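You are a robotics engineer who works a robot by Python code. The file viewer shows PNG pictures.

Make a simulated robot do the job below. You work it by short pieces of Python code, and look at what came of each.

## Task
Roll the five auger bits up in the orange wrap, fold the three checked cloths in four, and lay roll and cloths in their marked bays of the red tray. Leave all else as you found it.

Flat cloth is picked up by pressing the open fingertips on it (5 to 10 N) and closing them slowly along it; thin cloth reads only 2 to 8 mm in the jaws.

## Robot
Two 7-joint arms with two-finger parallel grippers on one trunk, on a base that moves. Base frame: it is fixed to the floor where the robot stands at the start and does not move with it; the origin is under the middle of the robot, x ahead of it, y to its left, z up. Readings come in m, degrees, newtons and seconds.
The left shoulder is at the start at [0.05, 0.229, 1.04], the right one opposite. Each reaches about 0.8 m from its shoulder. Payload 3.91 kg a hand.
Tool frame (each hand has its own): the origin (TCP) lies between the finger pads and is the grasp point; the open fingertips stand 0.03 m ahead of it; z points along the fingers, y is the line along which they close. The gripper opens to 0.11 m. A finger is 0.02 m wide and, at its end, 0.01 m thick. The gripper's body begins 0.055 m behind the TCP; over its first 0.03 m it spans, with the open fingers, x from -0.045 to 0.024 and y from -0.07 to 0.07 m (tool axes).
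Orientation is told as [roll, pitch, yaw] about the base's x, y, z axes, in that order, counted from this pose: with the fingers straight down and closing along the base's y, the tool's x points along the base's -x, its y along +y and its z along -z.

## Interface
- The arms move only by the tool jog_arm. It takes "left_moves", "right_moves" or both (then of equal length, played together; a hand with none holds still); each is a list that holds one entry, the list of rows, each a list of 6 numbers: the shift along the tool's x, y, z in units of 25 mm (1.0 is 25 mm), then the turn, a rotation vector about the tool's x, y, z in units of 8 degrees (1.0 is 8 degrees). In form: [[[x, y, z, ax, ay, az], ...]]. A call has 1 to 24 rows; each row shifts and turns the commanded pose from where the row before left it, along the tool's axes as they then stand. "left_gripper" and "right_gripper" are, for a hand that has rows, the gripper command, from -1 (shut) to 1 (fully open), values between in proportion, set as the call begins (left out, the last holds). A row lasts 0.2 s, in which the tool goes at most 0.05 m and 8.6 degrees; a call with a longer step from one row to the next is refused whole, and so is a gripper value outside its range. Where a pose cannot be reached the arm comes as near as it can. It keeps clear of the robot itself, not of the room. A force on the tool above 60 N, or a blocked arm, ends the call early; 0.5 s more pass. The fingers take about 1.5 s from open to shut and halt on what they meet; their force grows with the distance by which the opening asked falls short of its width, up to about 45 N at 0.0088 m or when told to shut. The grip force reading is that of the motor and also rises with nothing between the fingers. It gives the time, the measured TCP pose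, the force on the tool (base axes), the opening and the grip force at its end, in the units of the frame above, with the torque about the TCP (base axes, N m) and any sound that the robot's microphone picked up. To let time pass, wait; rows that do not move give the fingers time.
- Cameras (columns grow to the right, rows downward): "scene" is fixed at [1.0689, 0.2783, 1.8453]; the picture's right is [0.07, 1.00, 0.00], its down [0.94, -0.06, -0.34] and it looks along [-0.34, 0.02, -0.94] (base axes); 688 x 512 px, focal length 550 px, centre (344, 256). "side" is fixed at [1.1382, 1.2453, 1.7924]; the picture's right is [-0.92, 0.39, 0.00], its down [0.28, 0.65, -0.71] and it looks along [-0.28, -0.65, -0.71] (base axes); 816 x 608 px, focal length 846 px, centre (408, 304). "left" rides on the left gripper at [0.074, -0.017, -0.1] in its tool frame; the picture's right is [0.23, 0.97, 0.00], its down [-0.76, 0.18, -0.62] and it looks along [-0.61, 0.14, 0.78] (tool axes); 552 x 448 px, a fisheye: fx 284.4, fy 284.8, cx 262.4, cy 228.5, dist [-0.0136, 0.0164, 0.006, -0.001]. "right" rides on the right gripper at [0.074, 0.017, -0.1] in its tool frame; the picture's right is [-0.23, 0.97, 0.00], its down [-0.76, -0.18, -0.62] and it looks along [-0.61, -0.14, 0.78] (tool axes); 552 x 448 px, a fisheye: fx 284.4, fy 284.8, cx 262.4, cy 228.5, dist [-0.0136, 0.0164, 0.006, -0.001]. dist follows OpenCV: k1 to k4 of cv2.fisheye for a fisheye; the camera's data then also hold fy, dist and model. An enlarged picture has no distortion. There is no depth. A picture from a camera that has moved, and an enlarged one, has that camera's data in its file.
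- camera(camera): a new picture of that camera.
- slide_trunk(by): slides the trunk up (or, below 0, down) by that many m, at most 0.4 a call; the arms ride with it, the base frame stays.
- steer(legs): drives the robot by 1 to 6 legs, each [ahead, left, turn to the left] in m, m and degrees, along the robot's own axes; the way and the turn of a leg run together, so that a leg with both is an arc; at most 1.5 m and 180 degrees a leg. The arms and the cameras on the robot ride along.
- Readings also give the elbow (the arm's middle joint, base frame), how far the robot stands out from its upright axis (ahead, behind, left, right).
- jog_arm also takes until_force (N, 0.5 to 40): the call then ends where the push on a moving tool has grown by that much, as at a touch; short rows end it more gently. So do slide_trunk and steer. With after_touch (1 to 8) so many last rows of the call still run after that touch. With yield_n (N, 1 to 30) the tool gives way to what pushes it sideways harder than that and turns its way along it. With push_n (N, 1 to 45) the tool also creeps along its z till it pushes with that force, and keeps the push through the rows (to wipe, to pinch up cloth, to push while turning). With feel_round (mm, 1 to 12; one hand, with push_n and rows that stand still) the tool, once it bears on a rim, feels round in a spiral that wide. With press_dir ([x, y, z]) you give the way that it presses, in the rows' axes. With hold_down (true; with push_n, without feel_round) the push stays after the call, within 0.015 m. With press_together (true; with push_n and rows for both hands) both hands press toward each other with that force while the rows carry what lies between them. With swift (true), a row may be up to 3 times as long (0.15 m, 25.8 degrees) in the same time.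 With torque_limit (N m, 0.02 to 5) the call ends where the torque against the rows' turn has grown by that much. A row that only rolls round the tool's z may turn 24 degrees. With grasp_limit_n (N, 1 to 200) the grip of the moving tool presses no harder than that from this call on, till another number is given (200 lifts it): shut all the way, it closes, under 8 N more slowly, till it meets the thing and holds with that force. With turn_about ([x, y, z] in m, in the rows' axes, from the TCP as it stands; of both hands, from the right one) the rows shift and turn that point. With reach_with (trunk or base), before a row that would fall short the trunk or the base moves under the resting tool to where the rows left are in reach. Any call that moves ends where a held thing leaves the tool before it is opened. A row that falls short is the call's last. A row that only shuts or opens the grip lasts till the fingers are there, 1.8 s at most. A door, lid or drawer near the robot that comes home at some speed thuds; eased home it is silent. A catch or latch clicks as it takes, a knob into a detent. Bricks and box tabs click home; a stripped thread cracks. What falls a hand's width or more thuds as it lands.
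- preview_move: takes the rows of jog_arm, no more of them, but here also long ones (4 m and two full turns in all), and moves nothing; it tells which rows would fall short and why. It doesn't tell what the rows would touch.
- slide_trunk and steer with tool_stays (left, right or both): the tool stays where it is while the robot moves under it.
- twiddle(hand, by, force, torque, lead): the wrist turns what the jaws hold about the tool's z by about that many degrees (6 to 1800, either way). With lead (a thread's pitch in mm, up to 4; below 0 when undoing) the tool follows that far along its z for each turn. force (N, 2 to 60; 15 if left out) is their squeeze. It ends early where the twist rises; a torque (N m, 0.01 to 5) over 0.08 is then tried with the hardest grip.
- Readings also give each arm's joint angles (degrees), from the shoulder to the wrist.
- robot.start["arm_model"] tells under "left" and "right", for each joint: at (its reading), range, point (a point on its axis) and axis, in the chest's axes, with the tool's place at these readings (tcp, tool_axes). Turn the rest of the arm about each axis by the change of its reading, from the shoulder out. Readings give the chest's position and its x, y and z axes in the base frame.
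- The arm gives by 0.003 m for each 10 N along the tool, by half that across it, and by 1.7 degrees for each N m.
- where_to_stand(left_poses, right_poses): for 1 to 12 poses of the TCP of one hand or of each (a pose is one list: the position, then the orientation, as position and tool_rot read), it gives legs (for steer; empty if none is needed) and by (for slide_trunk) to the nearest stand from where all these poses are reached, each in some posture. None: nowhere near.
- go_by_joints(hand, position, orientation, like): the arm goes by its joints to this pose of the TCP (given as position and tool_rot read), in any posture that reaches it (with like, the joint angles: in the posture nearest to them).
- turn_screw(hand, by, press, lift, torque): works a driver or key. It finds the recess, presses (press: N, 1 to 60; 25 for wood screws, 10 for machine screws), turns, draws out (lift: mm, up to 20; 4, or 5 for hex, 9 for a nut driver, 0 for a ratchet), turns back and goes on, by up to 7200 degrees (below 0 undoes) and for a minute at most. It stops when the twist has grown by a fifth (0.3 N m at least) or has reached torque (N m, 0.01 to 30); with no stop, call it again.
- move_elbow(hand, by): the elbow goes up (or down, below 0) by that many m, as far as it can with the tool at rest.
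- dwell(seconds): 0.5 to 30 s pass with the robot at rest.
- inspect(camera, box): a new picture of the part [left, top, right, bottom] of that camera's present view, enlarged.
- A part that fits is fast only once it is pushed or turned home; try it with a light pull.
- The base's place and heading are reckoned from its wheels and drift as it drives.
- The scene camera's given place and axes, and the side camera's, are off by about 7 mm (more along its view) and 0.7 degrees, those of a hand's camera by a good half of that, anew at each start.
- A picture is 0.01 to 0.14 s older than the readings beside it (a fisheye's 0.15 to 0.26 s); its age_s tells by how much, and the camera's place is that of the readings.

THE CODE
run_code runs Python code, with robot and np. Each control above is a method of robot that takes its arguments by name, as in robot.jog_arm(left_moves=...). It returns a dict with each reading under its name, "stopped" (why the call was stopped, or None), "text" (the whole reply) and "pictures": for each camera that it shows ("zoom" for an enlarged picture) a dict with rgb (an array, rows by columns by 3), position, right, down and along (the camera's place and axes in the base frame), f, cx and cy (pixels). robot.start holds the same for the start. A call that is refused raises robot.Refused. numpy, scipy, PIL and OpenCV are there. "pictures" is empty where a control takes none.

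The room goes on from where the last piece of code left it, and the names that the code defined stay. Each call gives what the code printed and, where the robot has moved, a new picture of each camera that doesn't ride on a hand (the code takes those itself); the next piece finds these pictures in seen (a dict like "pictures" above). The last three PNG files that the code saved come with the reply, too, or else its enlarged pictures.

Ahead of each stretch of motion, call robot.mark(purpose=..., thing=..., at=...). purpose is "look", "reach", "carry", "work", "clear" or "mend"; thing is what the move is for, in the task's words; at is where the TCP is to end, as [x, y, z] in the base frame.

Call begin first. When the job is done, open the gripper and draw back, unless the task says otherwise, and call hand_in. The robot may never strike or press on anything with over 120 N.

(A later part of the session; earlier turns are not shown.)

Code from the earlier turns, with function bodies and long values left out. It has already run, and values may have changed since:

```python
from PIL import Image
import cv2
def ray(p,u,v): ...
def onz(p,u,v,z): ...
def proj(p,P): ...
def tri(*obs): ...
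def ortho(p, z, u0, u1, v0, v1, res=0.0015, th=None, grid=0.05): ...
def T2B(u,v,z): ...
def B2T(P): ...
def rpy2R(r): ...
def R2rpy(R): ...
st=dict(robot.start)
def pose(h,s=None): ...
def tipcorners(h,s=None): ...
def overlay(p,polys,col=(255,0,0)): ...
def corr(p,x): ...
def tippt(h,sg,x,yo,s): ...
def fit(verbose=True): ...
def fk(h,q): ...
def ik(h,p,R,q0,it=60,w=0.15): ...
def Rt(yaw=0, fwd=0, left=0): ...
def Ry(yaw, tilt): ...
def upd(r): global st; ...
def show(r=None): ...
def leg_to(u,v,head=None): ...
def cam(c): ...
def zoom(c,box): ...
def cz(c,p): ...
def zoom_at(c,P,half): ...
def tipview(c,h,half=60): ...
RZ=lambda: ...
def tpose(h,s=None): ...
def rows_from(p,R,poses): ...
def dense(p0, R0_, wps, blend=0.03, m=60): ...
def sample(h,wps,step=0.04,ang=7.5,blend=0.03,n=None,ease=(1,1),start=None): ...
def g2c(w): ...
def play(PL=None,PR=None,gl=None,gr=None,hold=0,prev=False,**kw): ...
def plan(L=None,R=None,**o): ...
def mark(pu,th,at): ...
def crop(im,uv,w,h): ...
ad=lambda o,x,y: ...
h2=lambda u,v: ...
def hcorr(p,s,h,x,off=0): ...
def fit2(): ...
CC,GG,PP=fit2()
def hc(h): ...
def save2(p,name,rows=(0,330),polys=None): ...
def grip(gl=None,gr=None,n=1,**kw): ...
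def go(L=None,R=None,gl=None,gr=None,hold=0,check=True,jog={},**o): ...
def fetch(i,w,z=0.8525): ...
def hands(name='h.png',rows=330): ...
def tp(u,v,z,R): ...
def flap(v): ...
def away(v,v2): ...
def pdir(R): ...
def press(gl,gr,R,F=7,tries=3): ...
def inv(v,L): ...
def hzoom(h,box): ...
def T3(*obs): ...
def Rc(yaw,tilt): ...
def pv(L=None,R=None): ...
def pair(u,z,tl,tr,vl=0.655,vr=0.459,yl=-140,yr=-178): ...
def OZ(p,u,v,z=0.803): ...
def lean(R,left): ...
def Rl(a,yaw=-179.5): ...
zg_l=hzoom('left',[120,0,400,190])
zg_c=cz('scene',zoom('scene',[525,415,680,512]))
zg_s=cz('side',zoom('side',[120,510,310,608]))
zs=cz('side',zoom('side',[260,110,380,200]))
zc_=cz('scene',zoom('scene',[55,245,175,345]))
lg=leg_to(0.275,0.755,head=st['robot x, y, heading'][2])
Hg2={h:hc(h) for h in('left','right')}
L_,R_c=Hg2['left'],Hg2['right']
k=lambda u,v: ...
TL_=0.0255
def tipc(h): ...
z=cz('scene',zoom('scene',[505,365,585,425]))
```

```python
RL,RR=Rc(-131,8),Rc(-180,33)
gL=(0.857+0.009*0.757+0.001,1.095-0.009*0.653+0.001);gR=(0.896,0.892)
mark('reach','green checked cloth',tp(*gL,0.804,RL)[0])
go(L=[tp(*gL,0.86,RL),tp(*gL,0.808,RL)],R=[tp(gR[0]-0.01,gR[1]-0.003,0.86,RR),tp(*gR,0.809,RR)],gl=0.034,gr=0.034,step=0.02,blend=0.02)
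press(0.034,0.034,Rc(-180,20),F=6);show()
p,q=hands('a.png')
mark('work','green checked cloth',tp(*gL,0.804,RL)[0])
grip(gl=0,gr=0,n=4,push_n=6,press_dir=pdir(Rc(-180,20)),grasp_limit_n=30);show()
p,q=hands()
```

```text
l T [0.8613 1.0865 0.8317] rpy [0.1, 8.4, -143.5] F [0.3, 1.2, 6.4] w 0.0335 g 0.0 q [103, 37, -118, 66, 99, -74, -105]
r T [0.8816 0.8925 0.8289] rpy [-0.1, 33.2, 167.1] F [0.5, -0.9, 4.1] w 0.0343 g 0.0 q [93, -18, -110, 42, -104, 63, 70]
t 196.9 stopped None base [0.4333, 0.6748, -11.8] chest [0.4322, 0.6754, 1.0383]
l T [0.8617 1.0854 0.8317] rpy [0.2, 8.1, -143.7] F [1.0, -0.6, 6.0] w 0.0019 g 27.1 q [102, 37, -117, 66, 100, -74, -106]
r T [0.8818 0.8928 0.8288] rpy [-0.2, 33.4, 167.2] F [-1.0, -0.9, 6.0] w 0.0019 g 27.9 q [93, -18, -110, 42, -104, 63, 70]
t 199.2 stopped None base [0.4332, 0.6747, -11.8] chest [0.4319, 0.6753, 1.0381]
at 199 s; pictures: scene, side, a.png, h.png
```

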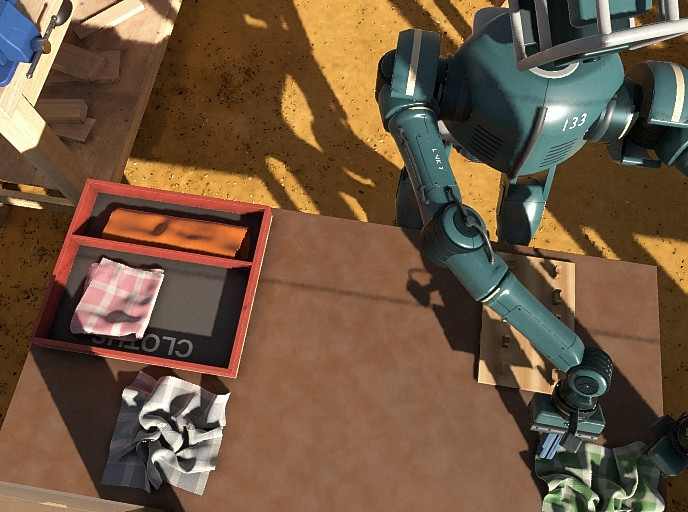

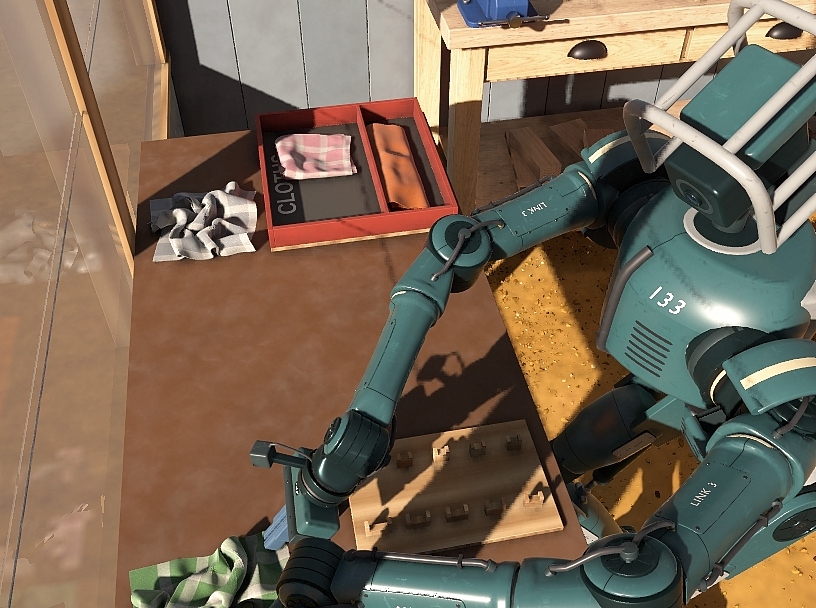

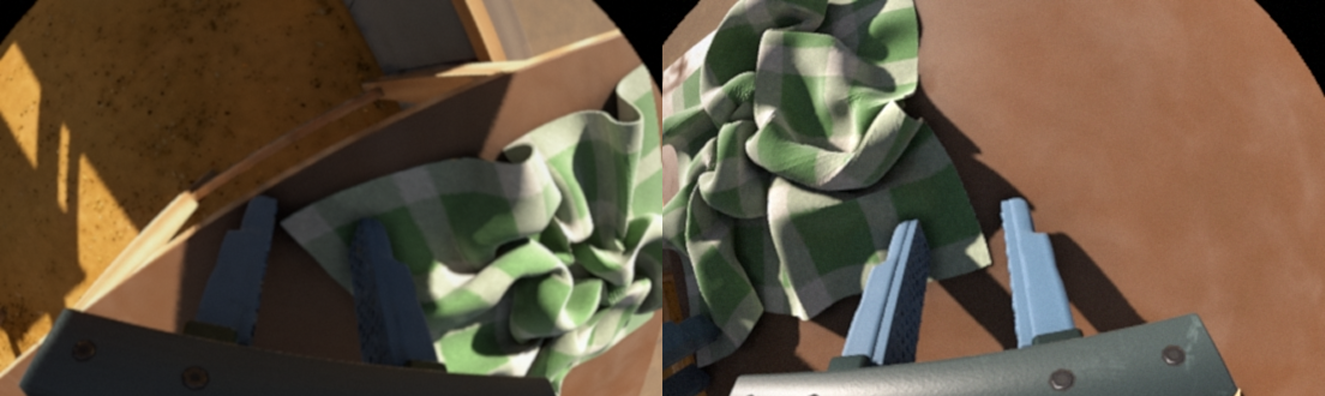

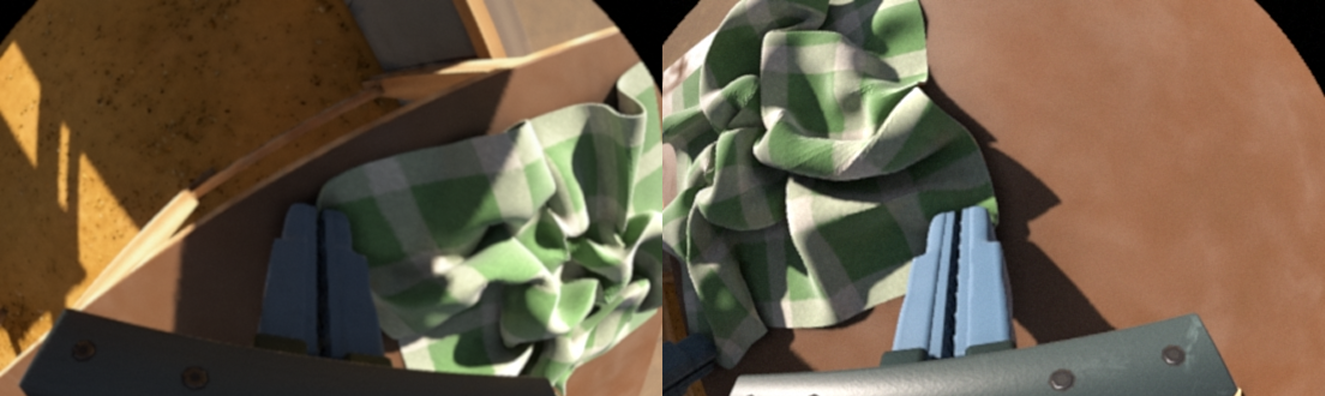

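```python
WL=[tp(0.868,1.09,0.89,Rc(-133,12)),tp(0.85,1.05,1.05,Rc(-140,25)),tp(0.78,0.84,1.135,Rc(-150,25)),tp(0.59,0.695,1.125,Rc(-150,15))]
WR=[tp(0.885,0.875,0.89,RR),tp(0.85,0.82,1.05,Rc(-180,38)),tp(0.78,0.60,1.135,Rc(-180,33)),tp(0.59,0.45,1.125,Rc(-180,25))]
print(pv(WL+[tp(0.82,0.695,0.955,Rc(-140,15)),tp(0.68,0.695,0.81,RL)],WR+[tp(0.82,0.45,0.955,Rc(-180,25)),tp(0.68,0.45,0.81,Rc(-180,28))]))
mark('carry','green checked cloth',WL[-1][0])
go(WL,WR,step=0.038,blend=0.06,hold=1);show()
p,q=hands()
zs=cz('side',zoom('side',[260,60,560,400]));zc_=cz('scene',zoom('scene',[260,100,540,340]))
Image.fromarray(np.hstack([zs['rgb'][48:560,100:716],zc_['rgb']])).save('b.png')
```

```text
every row is in reach
l T [0.5843 0.692  1.1488] rpy [0.0, 14.6, -163.0] F [0.6, -0.8, -0.3] w 0.0019 g 27.4 q [143, -1, -90, 82, 130, -102, -68]
r T [0.5801 0.4516 1.1507] rpy [0.2, 24.5, 167.1] F [0.4, -0.3, -0.2] w 0.0019 g 28.0 q [144, 71, -84, 119, -64, 114, 55]
t 203.9 stopped None base [0.4333, 0.6748, -11.8] chest [0.4334, 0.6757, 1.037]
at 204 s; pictures: scene, side, h.png, b.png
```

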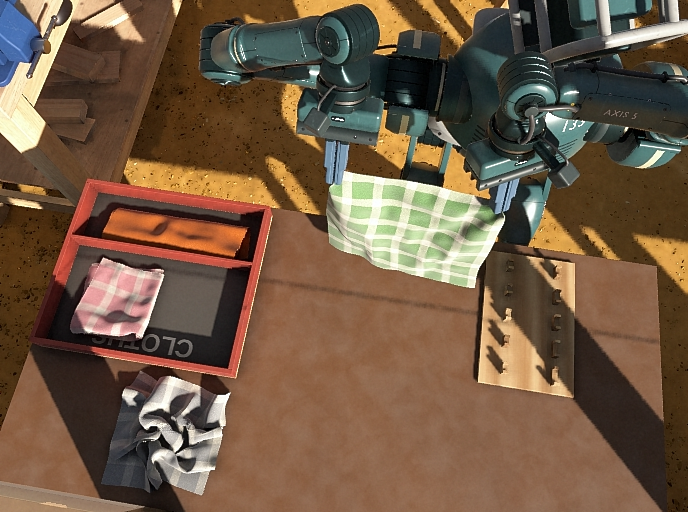

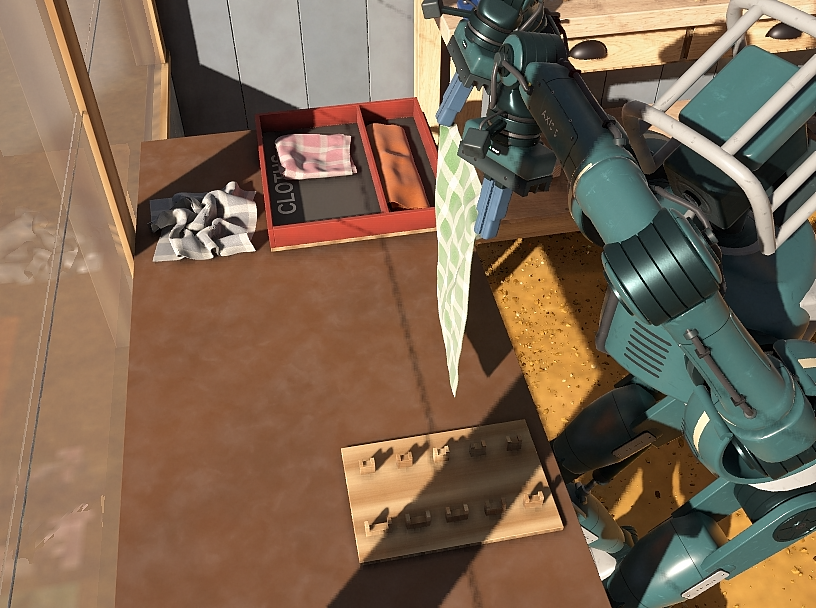

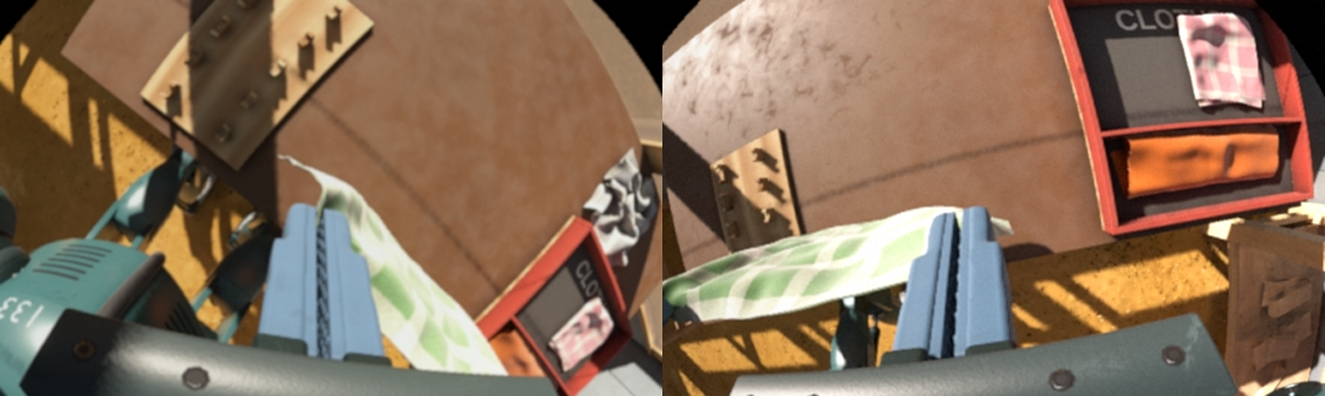

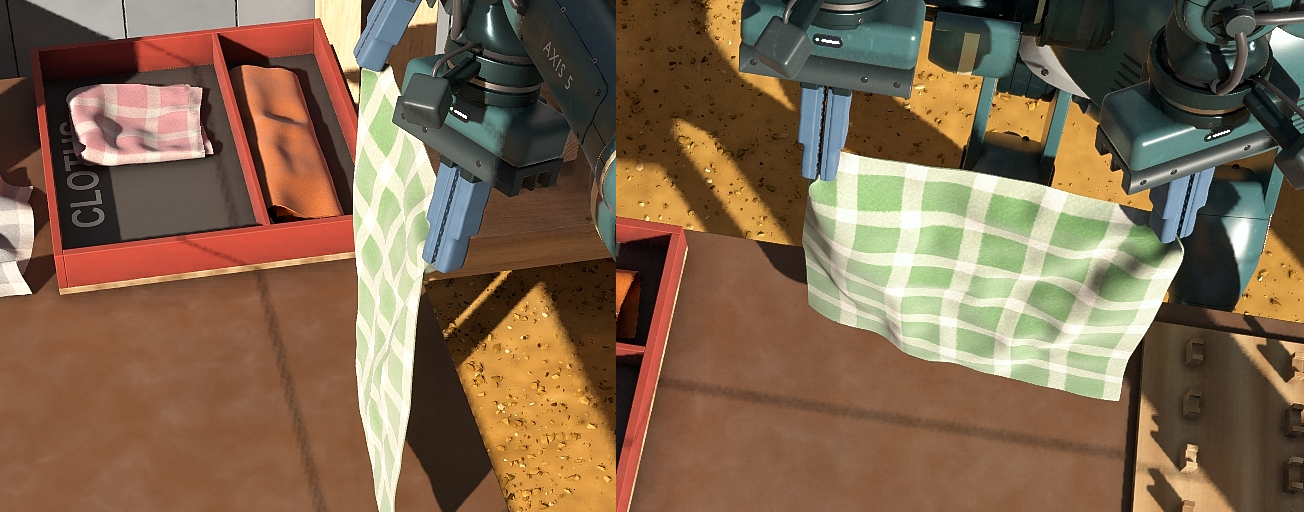

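```python
def pair(u,z,tl,tr,vl=0.695,vr=0.45,yl=-140,yr=-180): return tp(u,vl,z,Rc(yl,tl)),tp(u,vr,z,Rc(yr,tr))
S_=[pair(0.61,1.08,13,25),pair(0.70,1.038,12,25),pair(0.83,0.955,14,28)]
mark('work','green checked cloth',S_[-1][0][0])
go([s[0] for s in S_],[s[1] for s in S_],step=0.024,blend=0.03,hold=1);show()
p,q=hands()
zs=cz('side',zoom('side',[260,220,500,460]));zc_=cz('scene',zoom('scene',[270,230,500,420]))
Image.fromarray(np.hstack([ortho(zs,0.803,0.62,0.88,0.38,0.76,0.0006),ortho(zc_,0.803,0.62,0.88,0.38,0.76,0.0006)])).save('b.png')
Image.fromarray(np.hstack([ortho(p,0.803,0.62,0.88,0.38,0.76,0.0006),ortho(q,0.803,0.62,0.88,0.38,0.76,0.0006)])).save('a.png')
```

```text
l T [0.8252 0.6929 0.982 ] rpy [-0.3, 14.2, -152.7] F [0.3, -0.6, -0.1] w 0.0019 g 27.2 q [114, -16, -111, 40, 112, -91, -89]
r T [0.8174 0.4501 0.9794] rpy [0.1, 28.0, 167.3] F [0.2, -0.6, -0.5] w 0.0019 g 27.4 q [114, 60, -102, 100, -95, 76, 42]
t 207.6 stopped None base [0.4333, 0.6748, -11.8] chest [0.433, 0.6757, 1.0384]
at 208 s; pictures: scene, side, h.png, b.png, a.png
```

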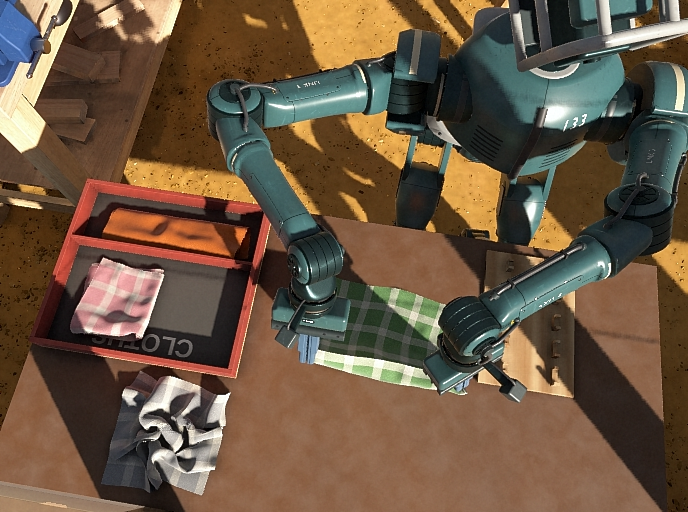

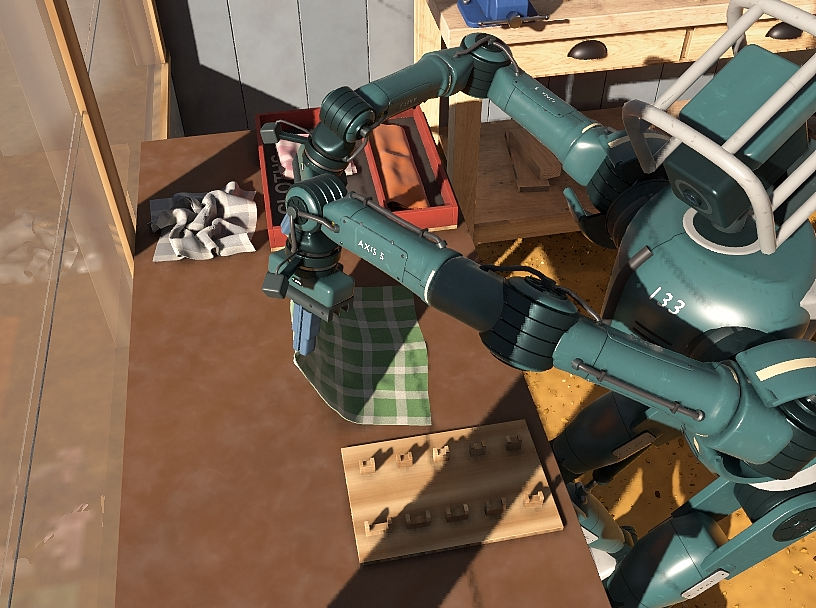

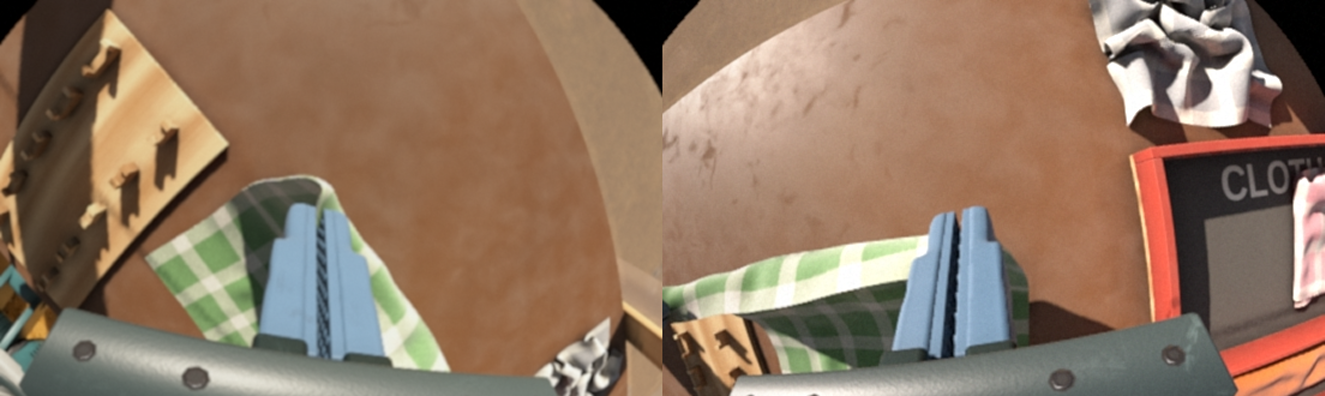

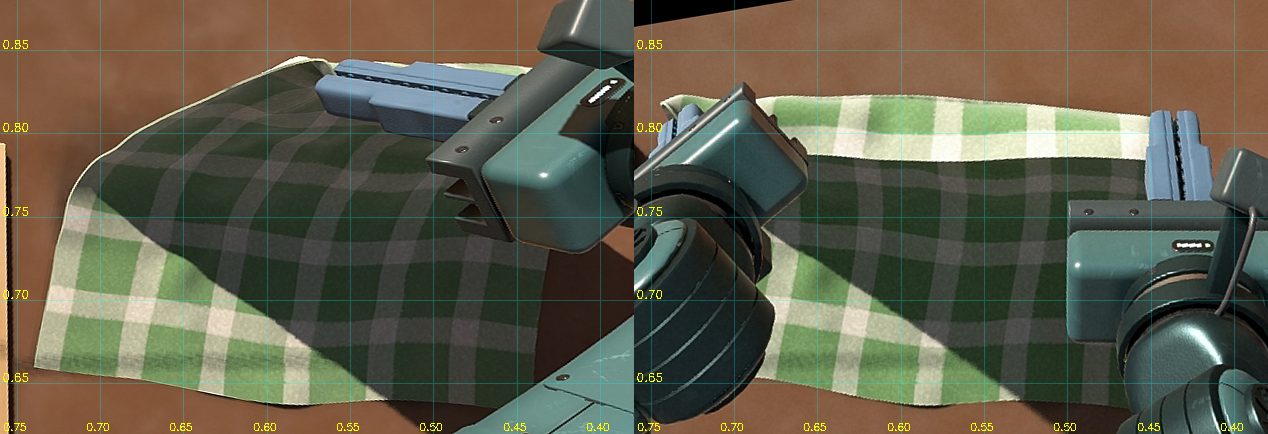

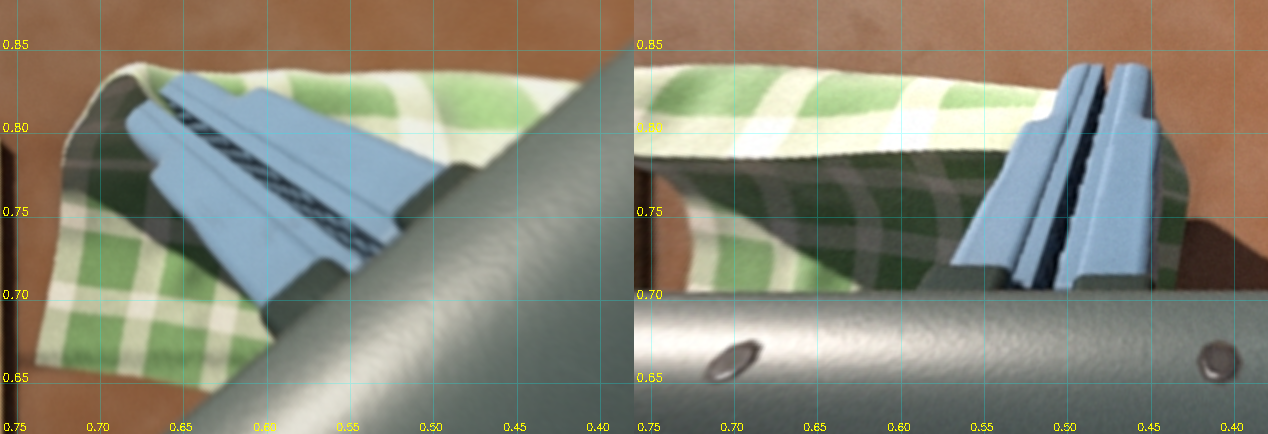

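```python
RLe,RRe=Rc(-136,8),Rc(-185,28)
WL=[tp(0.775,0.702,0.925,Rc(-138,12)),tp(0.705,0.712,0.875,RLe),tp(0.677,0.716,0.83,RLe),tp(0.675,0.716,0.810,RLe)]
WR=[tp(0.76,0.457,0.925,RRe),tp(0.68,0.466,0.875,RRe),tp(0.651,0.470,0.832,RRe),tp(0.649,0.470,0.812,RRe)]
mark('work','green checked cloth',WL[-1][0])
go(WL,WR,step=0.02,blend=0.02,hold=1);show()
p,q=hands('a.png')
mark('clear','green checked cloth',tp(0.667,0.725,0.81,RLe)[0])
go(L=[tp(0.666,0.725,0.809,RLe)],R=[tp(0.650,0.456,0.810,RRe)],gl=0.028,gr=0.03,n=3,hold=1,ease=(1,0));show()
p,q=hands()
z1=cz('scene',zoom('scene',[280,245,490,400]));Image.fromarray(ortho(z1,0.806,0.60,0.86,0.39,0.77,0.0005)).save('b.png')
```

```text
l T [0.6727 0.7127 0.8372] rpy [0.2, 7.8, -149.0] F [0.1, -0.3, 0.0] w 0.0019 g 26.8 q [113, -2, -116, 95, 107, -68, -50]
r T [0.6362 0.4713 0.8366] rpy [-0.1, 28.0, 162.1] F [0.5, -0.4, -0.2] w 0.0019 g 27.8 q [101, 82, -110, 144, -124, 74, 73]
t 210.9 stopped None base [0.4333, 0.6748, -11.8] chest [0.433, 0.6757, 1.0384]
l T [0.6639 0.7221 0.8371] rpy [-0.2, 8.1, -148.6] F [0.7, -0.2, 0.0] w 0.0279 g 0.0 q [114, 0, -117, 98, 107, -68, -48]
r T [0.6365 0.4571 0.8341] rpy [-0.2, 28.0, 162.1] F [0.3, -0.6, -0.4] w 0.0299 g 0.1 q [100, 86, -110, 143, -124, 72, 70]
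t 211.9 stopped None base [0.4333, 0.6748, -11.8] chest [0.4331, 0.6757, 1.0383]
at 212 s; pictures: scene, side, a.png, h.png, b.png
```

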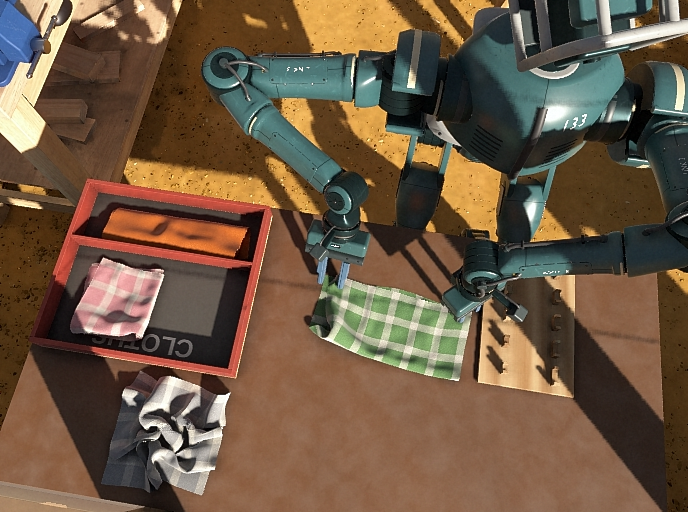

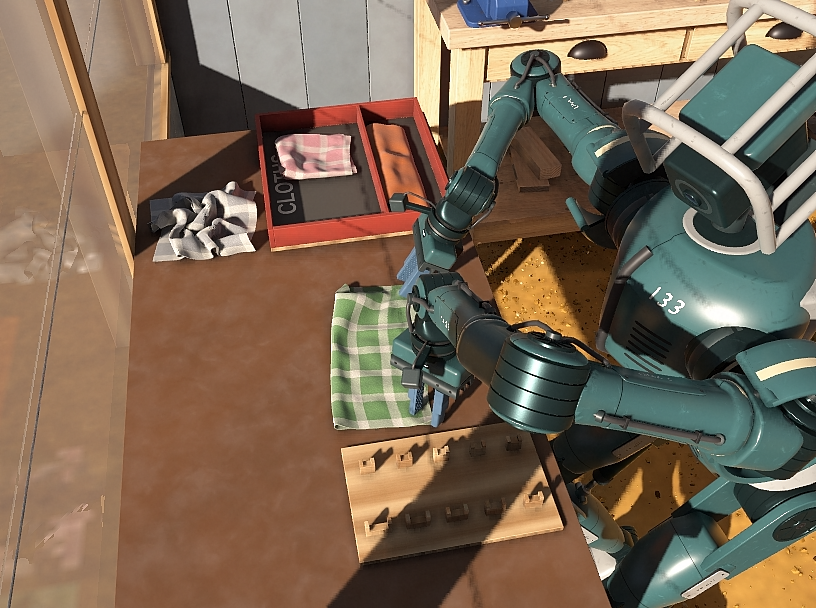

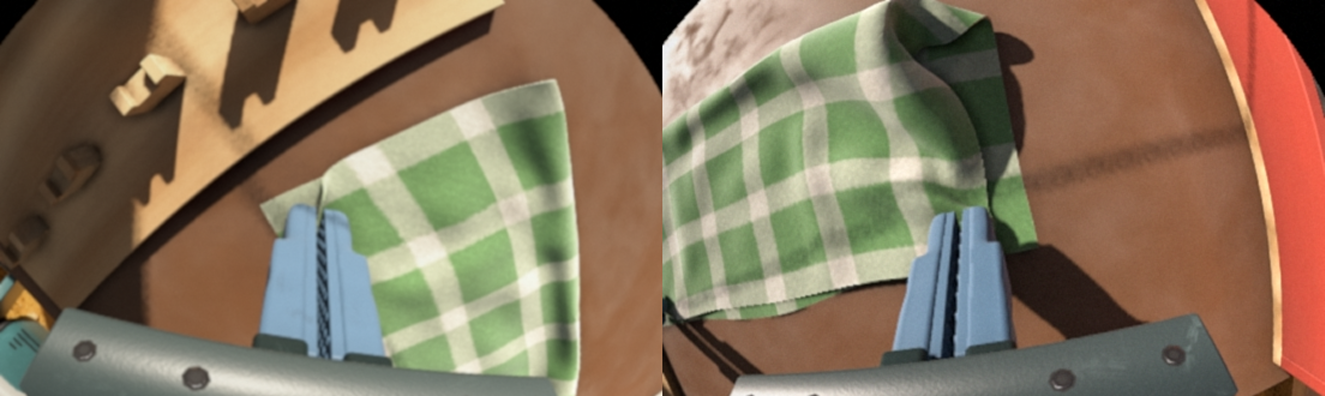

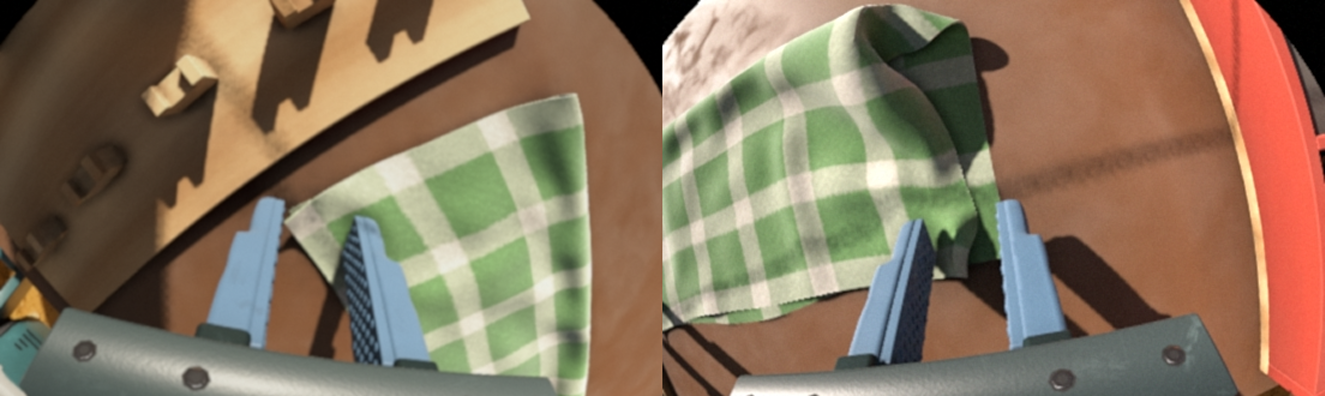

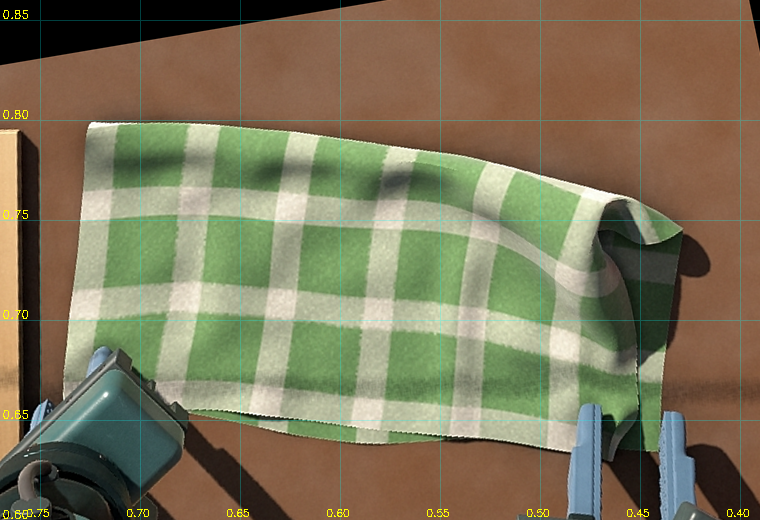

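```python
Rm=Rc(-186.7,0);cm=(0.708,0.587)
mark('reach','green checked cloth',tp(*cm,0.804,Rm)[0])
p0,R_=tpose('right');pl,Rl_=tpose('left')
go(L=[(pl+[0,0.005,0.07],Rl_),tp(0.72,0.90,0.93,Rc(-150,12))],R=[(p0+[0,0,0.045],R_),tp(*cm,0.86,Rm),tp(*cm,0.810,Rm)],gr=0.055,step=0.024,blend=0.02)
press(None,0.055,Rm,F=7)
mark('work','green checked cloth',tp(*cm,0.804,Rm)[0])
grip(gr=0,n=5,push_n=7,grasp_limit_n=30);show()
q=hc('right');save2(q,'h.png')
z1=cz('scene',zoom('scene',[280,245,490,400]));Image.fromarray(ortho(z1,0.806,0.60,0.86,0.39,0.77,0.0006)).save('a.png')
```

```text
l T [0.7132 0.8973 0.9578] rpy [0.2, 11.9, -162.8] F [0.1, -0.3, -0.2] w 0.0279 g 0.0 q [127, 32, -115, 108, 107, -79, -83]
r T [0.7084 0.5874 0.8281] rpy [0.0, 0.4, 160.7] F [0.1, 0.4, 7.4] w 0.0088 g 25.7 q [100, 44, -106, 109, -86, 79, 71]
t 219.8 stopped None base [0.4333, 0.6748, -11.8] chest [0.4328, 0.676, 1.0377]
at 220 s; pictures: scene, side, h.png, a.png
```

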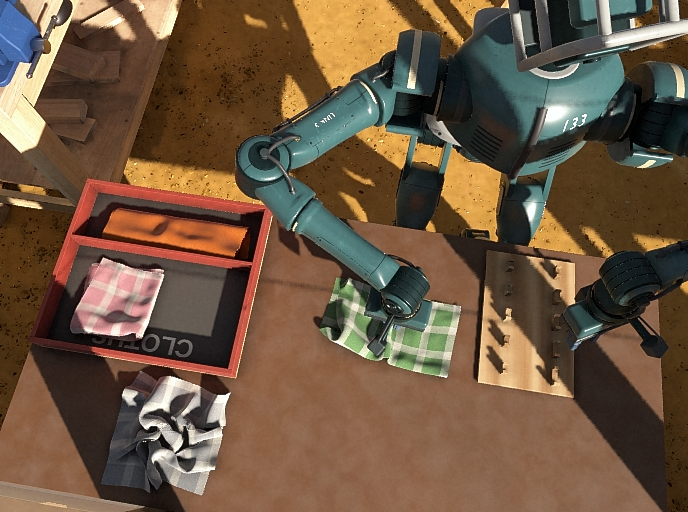

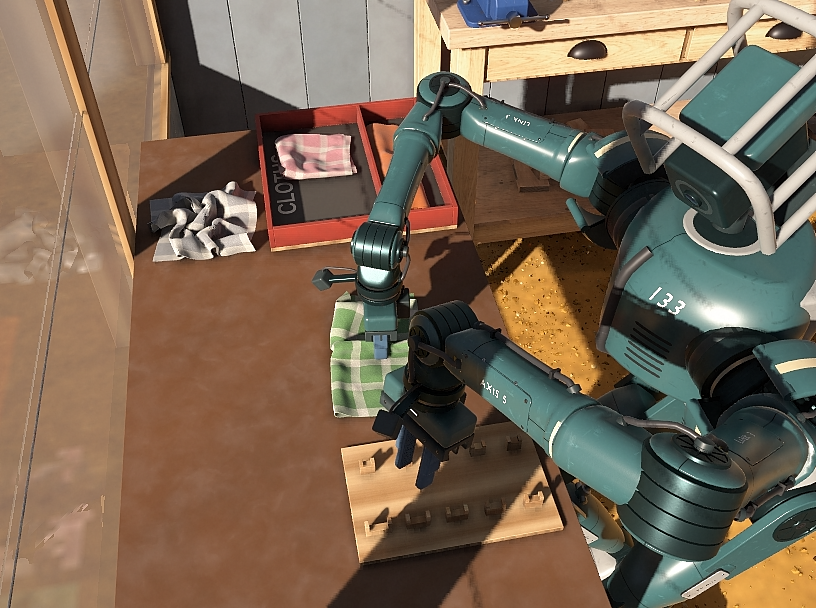

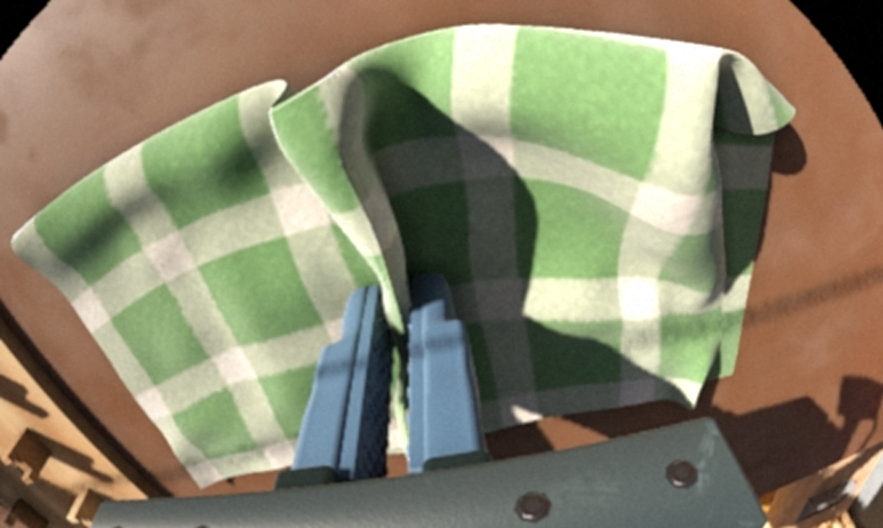

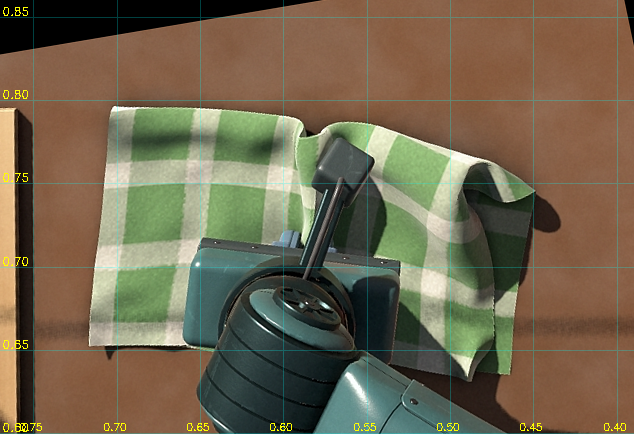

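```python
mark('carry','green checked cloth',tp(0.755,0.30,1.02,Rl(-8))[0])
go(R=[tp(cm[0],cm[1],0.97,Rm),tp(0.745,0.42,1.02,Rl(-3))],step=0.028,blend=0.05,hold=1);show()
q=hc('right');save2(q,'h.png')
zs=cz('side',zoom('side',[260,120,460,330]));zc_=cz('scene',zoom('scene',[180,220,400,390]))
Image.fromarray(np.hstack([zs['rgb'][48:560,100:716],zc_['rgb']])).save('b.png')
```

```text
l T [0.7135 0.8971 0.9575] rpy [0.1, 11.9, -162.8] F [0.3, -0.3, -0.3] w 0.0279 g 0.1 q [127, 32, -115, 108, 107, -79, -83]
r T [0.7445 0.4205 1.045 ] rpy [3.2, -0.3, 167.7] F [-0.3, 0.3, -0.7] w 0.0088 g 26.0 q [125, 54, -104, 86, -74, 108, 32]
t 223.0 stopped None base [0.4333, 0.6748, -11.8] chest [0.4331, 0.6757, 1.0376]
at 223 s; pictures: scene, side, h.png, b.png
```

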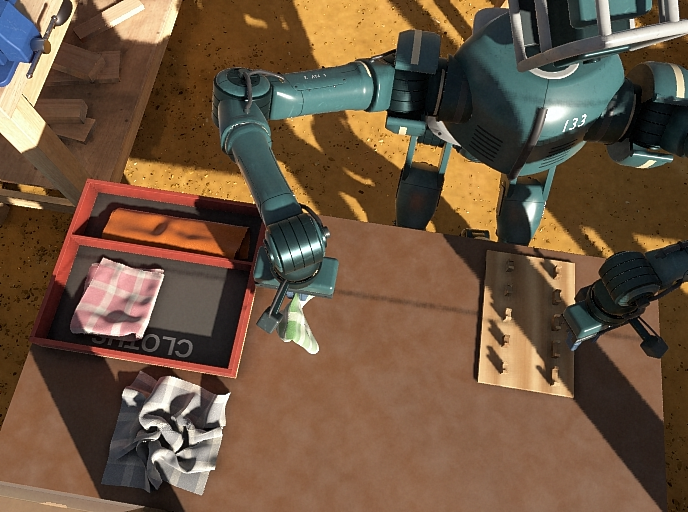

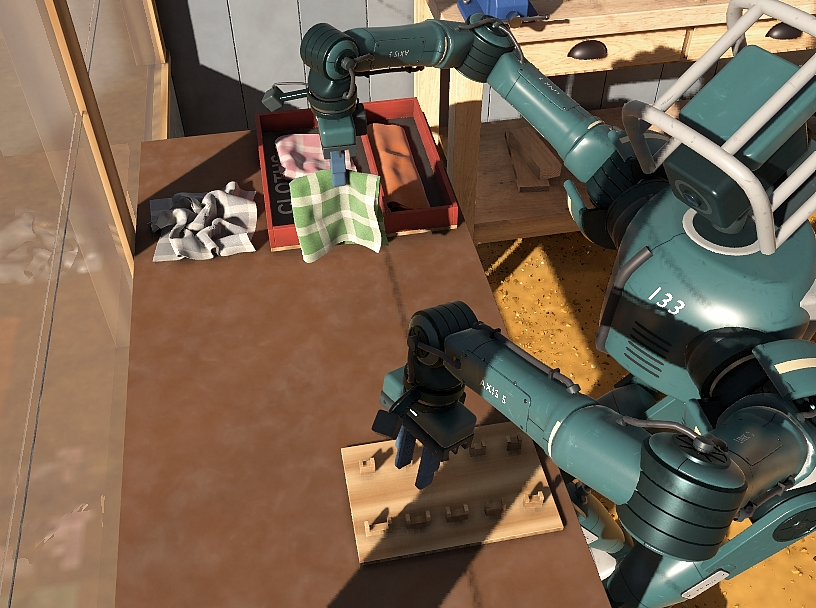

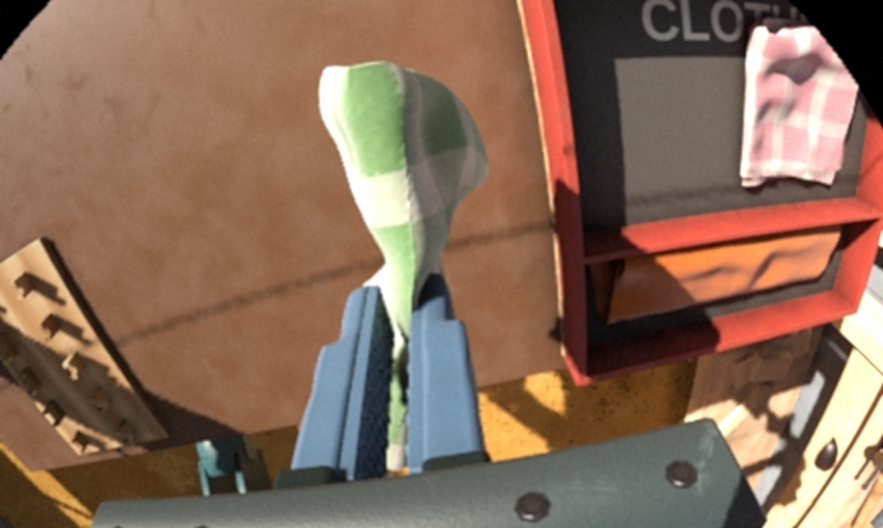

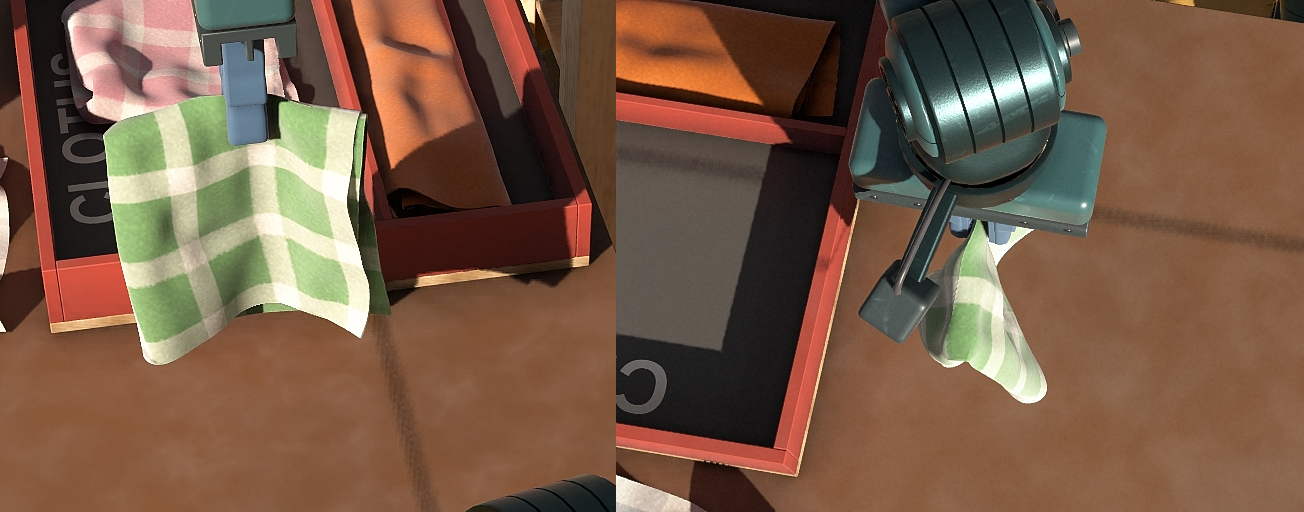

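```python
U=0.750
W=[tp(U,0.25,1.01,Rl(-20)),tp(U,0.135,0.975,Rl(-42)),tp(U,0.135,0.935,Rl(-47)),tp(U,0.175,0.90,Rl(-45)),tp(U,0.228,0.863,Rl(-38)),tp(U,0.256,0.838,Rl(-30))]
mark('carry','green checked cloth',W[-1][0])
go(R=W[:2],step=0.04,blend=0.05)
go(R=W[2:],step=0.016,blend=0.02);show()
q=hc('right');save2(q,'h.png')
zs=cz('side',zoom('side',[240,90,440,280]));zc_=cz('scene',zoom('scene',[45,225,285,395]))
Image.fromarray(np.hstack([zs['rgb'][48:560,100:716],zc_['rgb']])).save('b.png')
```

```text
l T [0.7136 0.8971 0.9576] rpy [0.2, 11.9, -162.8] F [0.4, -0.6, -0.3] w 0.0279 g 0.1 q [127, 32, -115, 108, 107, -79, -83]
r T [0.7495 0.2707 0.862 ] rpy [30.2, -0.3, 167.6] F [1.5, -0.9, -0.7] w 0.0088 g 26.5 q [112, 64, -121, 92, -108, 92, 27]
t 228.7 stopped None base [0.4333, 0.6748, -11.8] chest [0.4331, 0.6757, 1.0376]
at 229 s; pictures: scene, side, h.png, b.png
```

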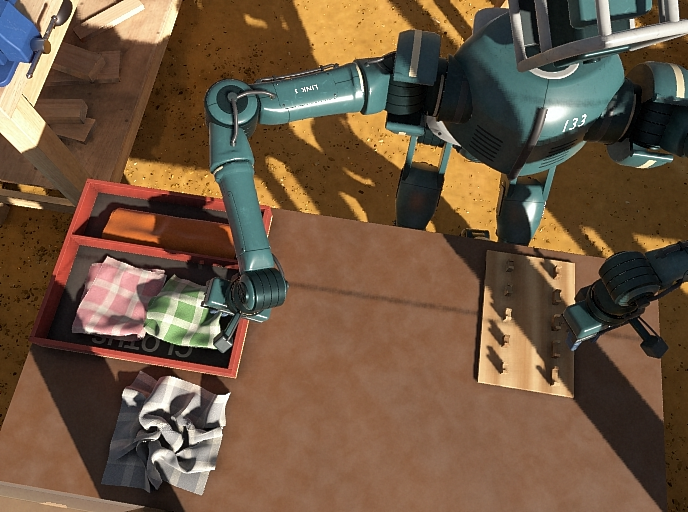

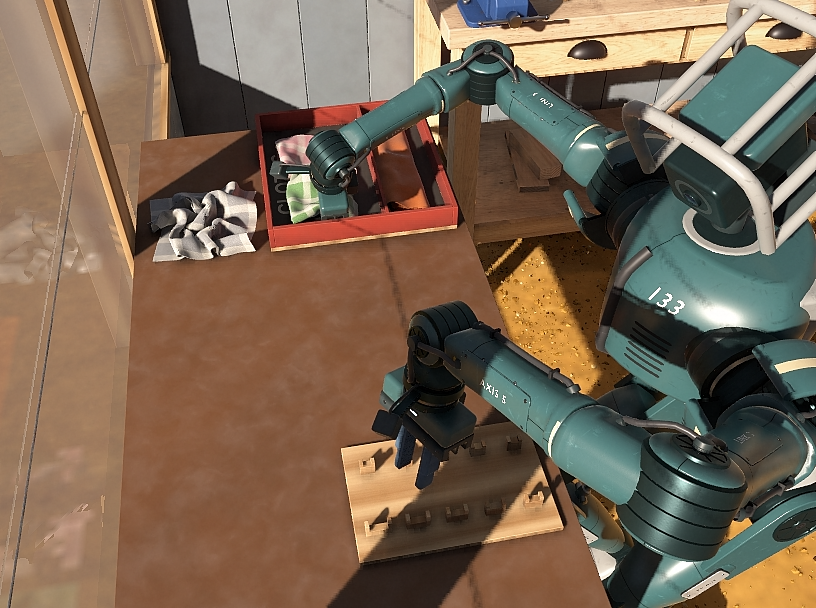

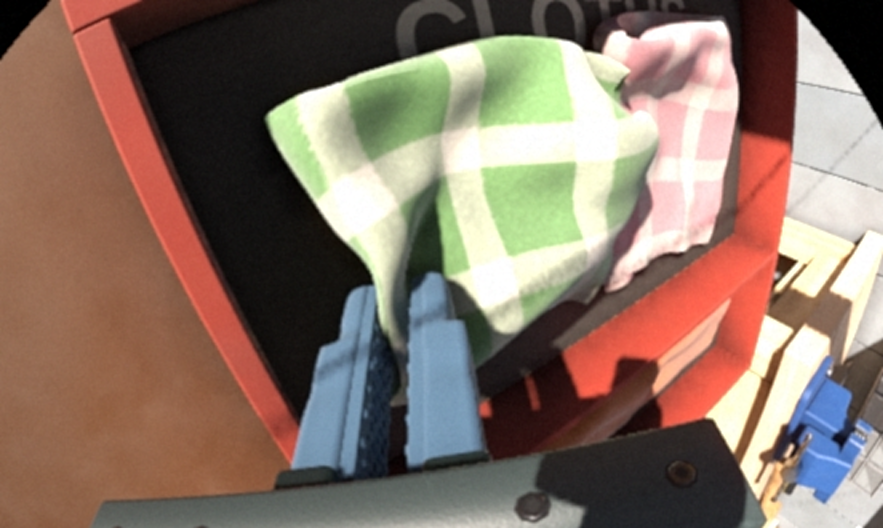

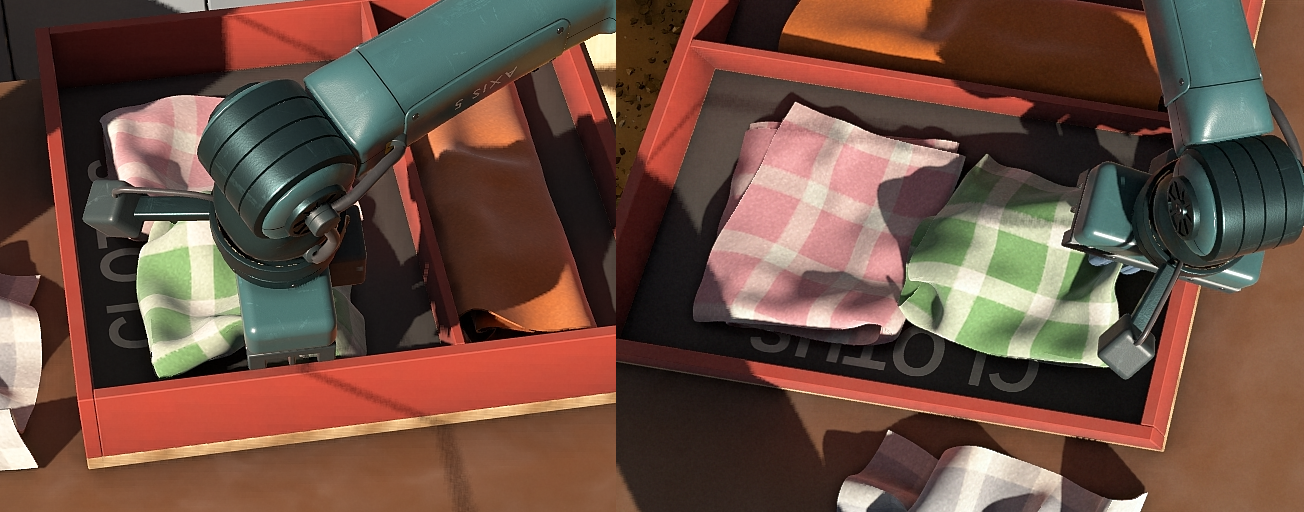

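```python
mark('clear','green checked cloth',tp(0.80,0.46,0.93,Rc(-180,10))[0])
go(R=[tp(U,0.256,0.837,Rl(-30))],gr=0.024,n=1,hold=1)
go(R=[tp(U,0.272,0.868,Rl(-28)),tp(U+0.005,0.31,0.915,Rl(-15)),tp(0.81,0.46,0.93,Rc(-180,10))],step=0.028,blend=[0.012,0.03]);show()
zs=cz('side',zoom('side',[250,110,400,240]));zc_=cz('scene',zoom('scene',[45,235,265,385]))
Image.fromarray(np.hstack([zs['rgb'][48:560,100:716],zc_['rgb']])).save('b.png')
Image.fromarray(ortho(zc_,0.822,0.64,0.87,-0.07,0.32,0.0005)).save('a.png')
zy_s=cz('side',zoom('side',[140,170,280,275]));zy_c=cz('scene',zoom('scene',[90,360,245,500]))
Image.fromarray(np.hstack([zy_s['rgb'][48:560],zy_c['rgb']])).save('h.png')
```

```text
l T [0.7136 0.897  0.9576] rpy [0.1, 11.9, -162.9] F [0.2, -0.2, -0.5] w 0.0279 g 0.1 q [127, 32, -115, 108, 107, -79, -83]
r T [0.8058 0.4597 0.9593] rpy [-0.1, 9.7, 167.0] F [-0.3, -0.4, -0.4] w 0.024 g 0.1 q [114, 52, -105, 89, -81, 87, 36]
t 231.8 stopped None base [0.4333, 0.6748, -11.8] chest [0.4331, 0.6754, 1.0367]
at 232 s; pictures: scene, side, b.png, a.png, h.png
```

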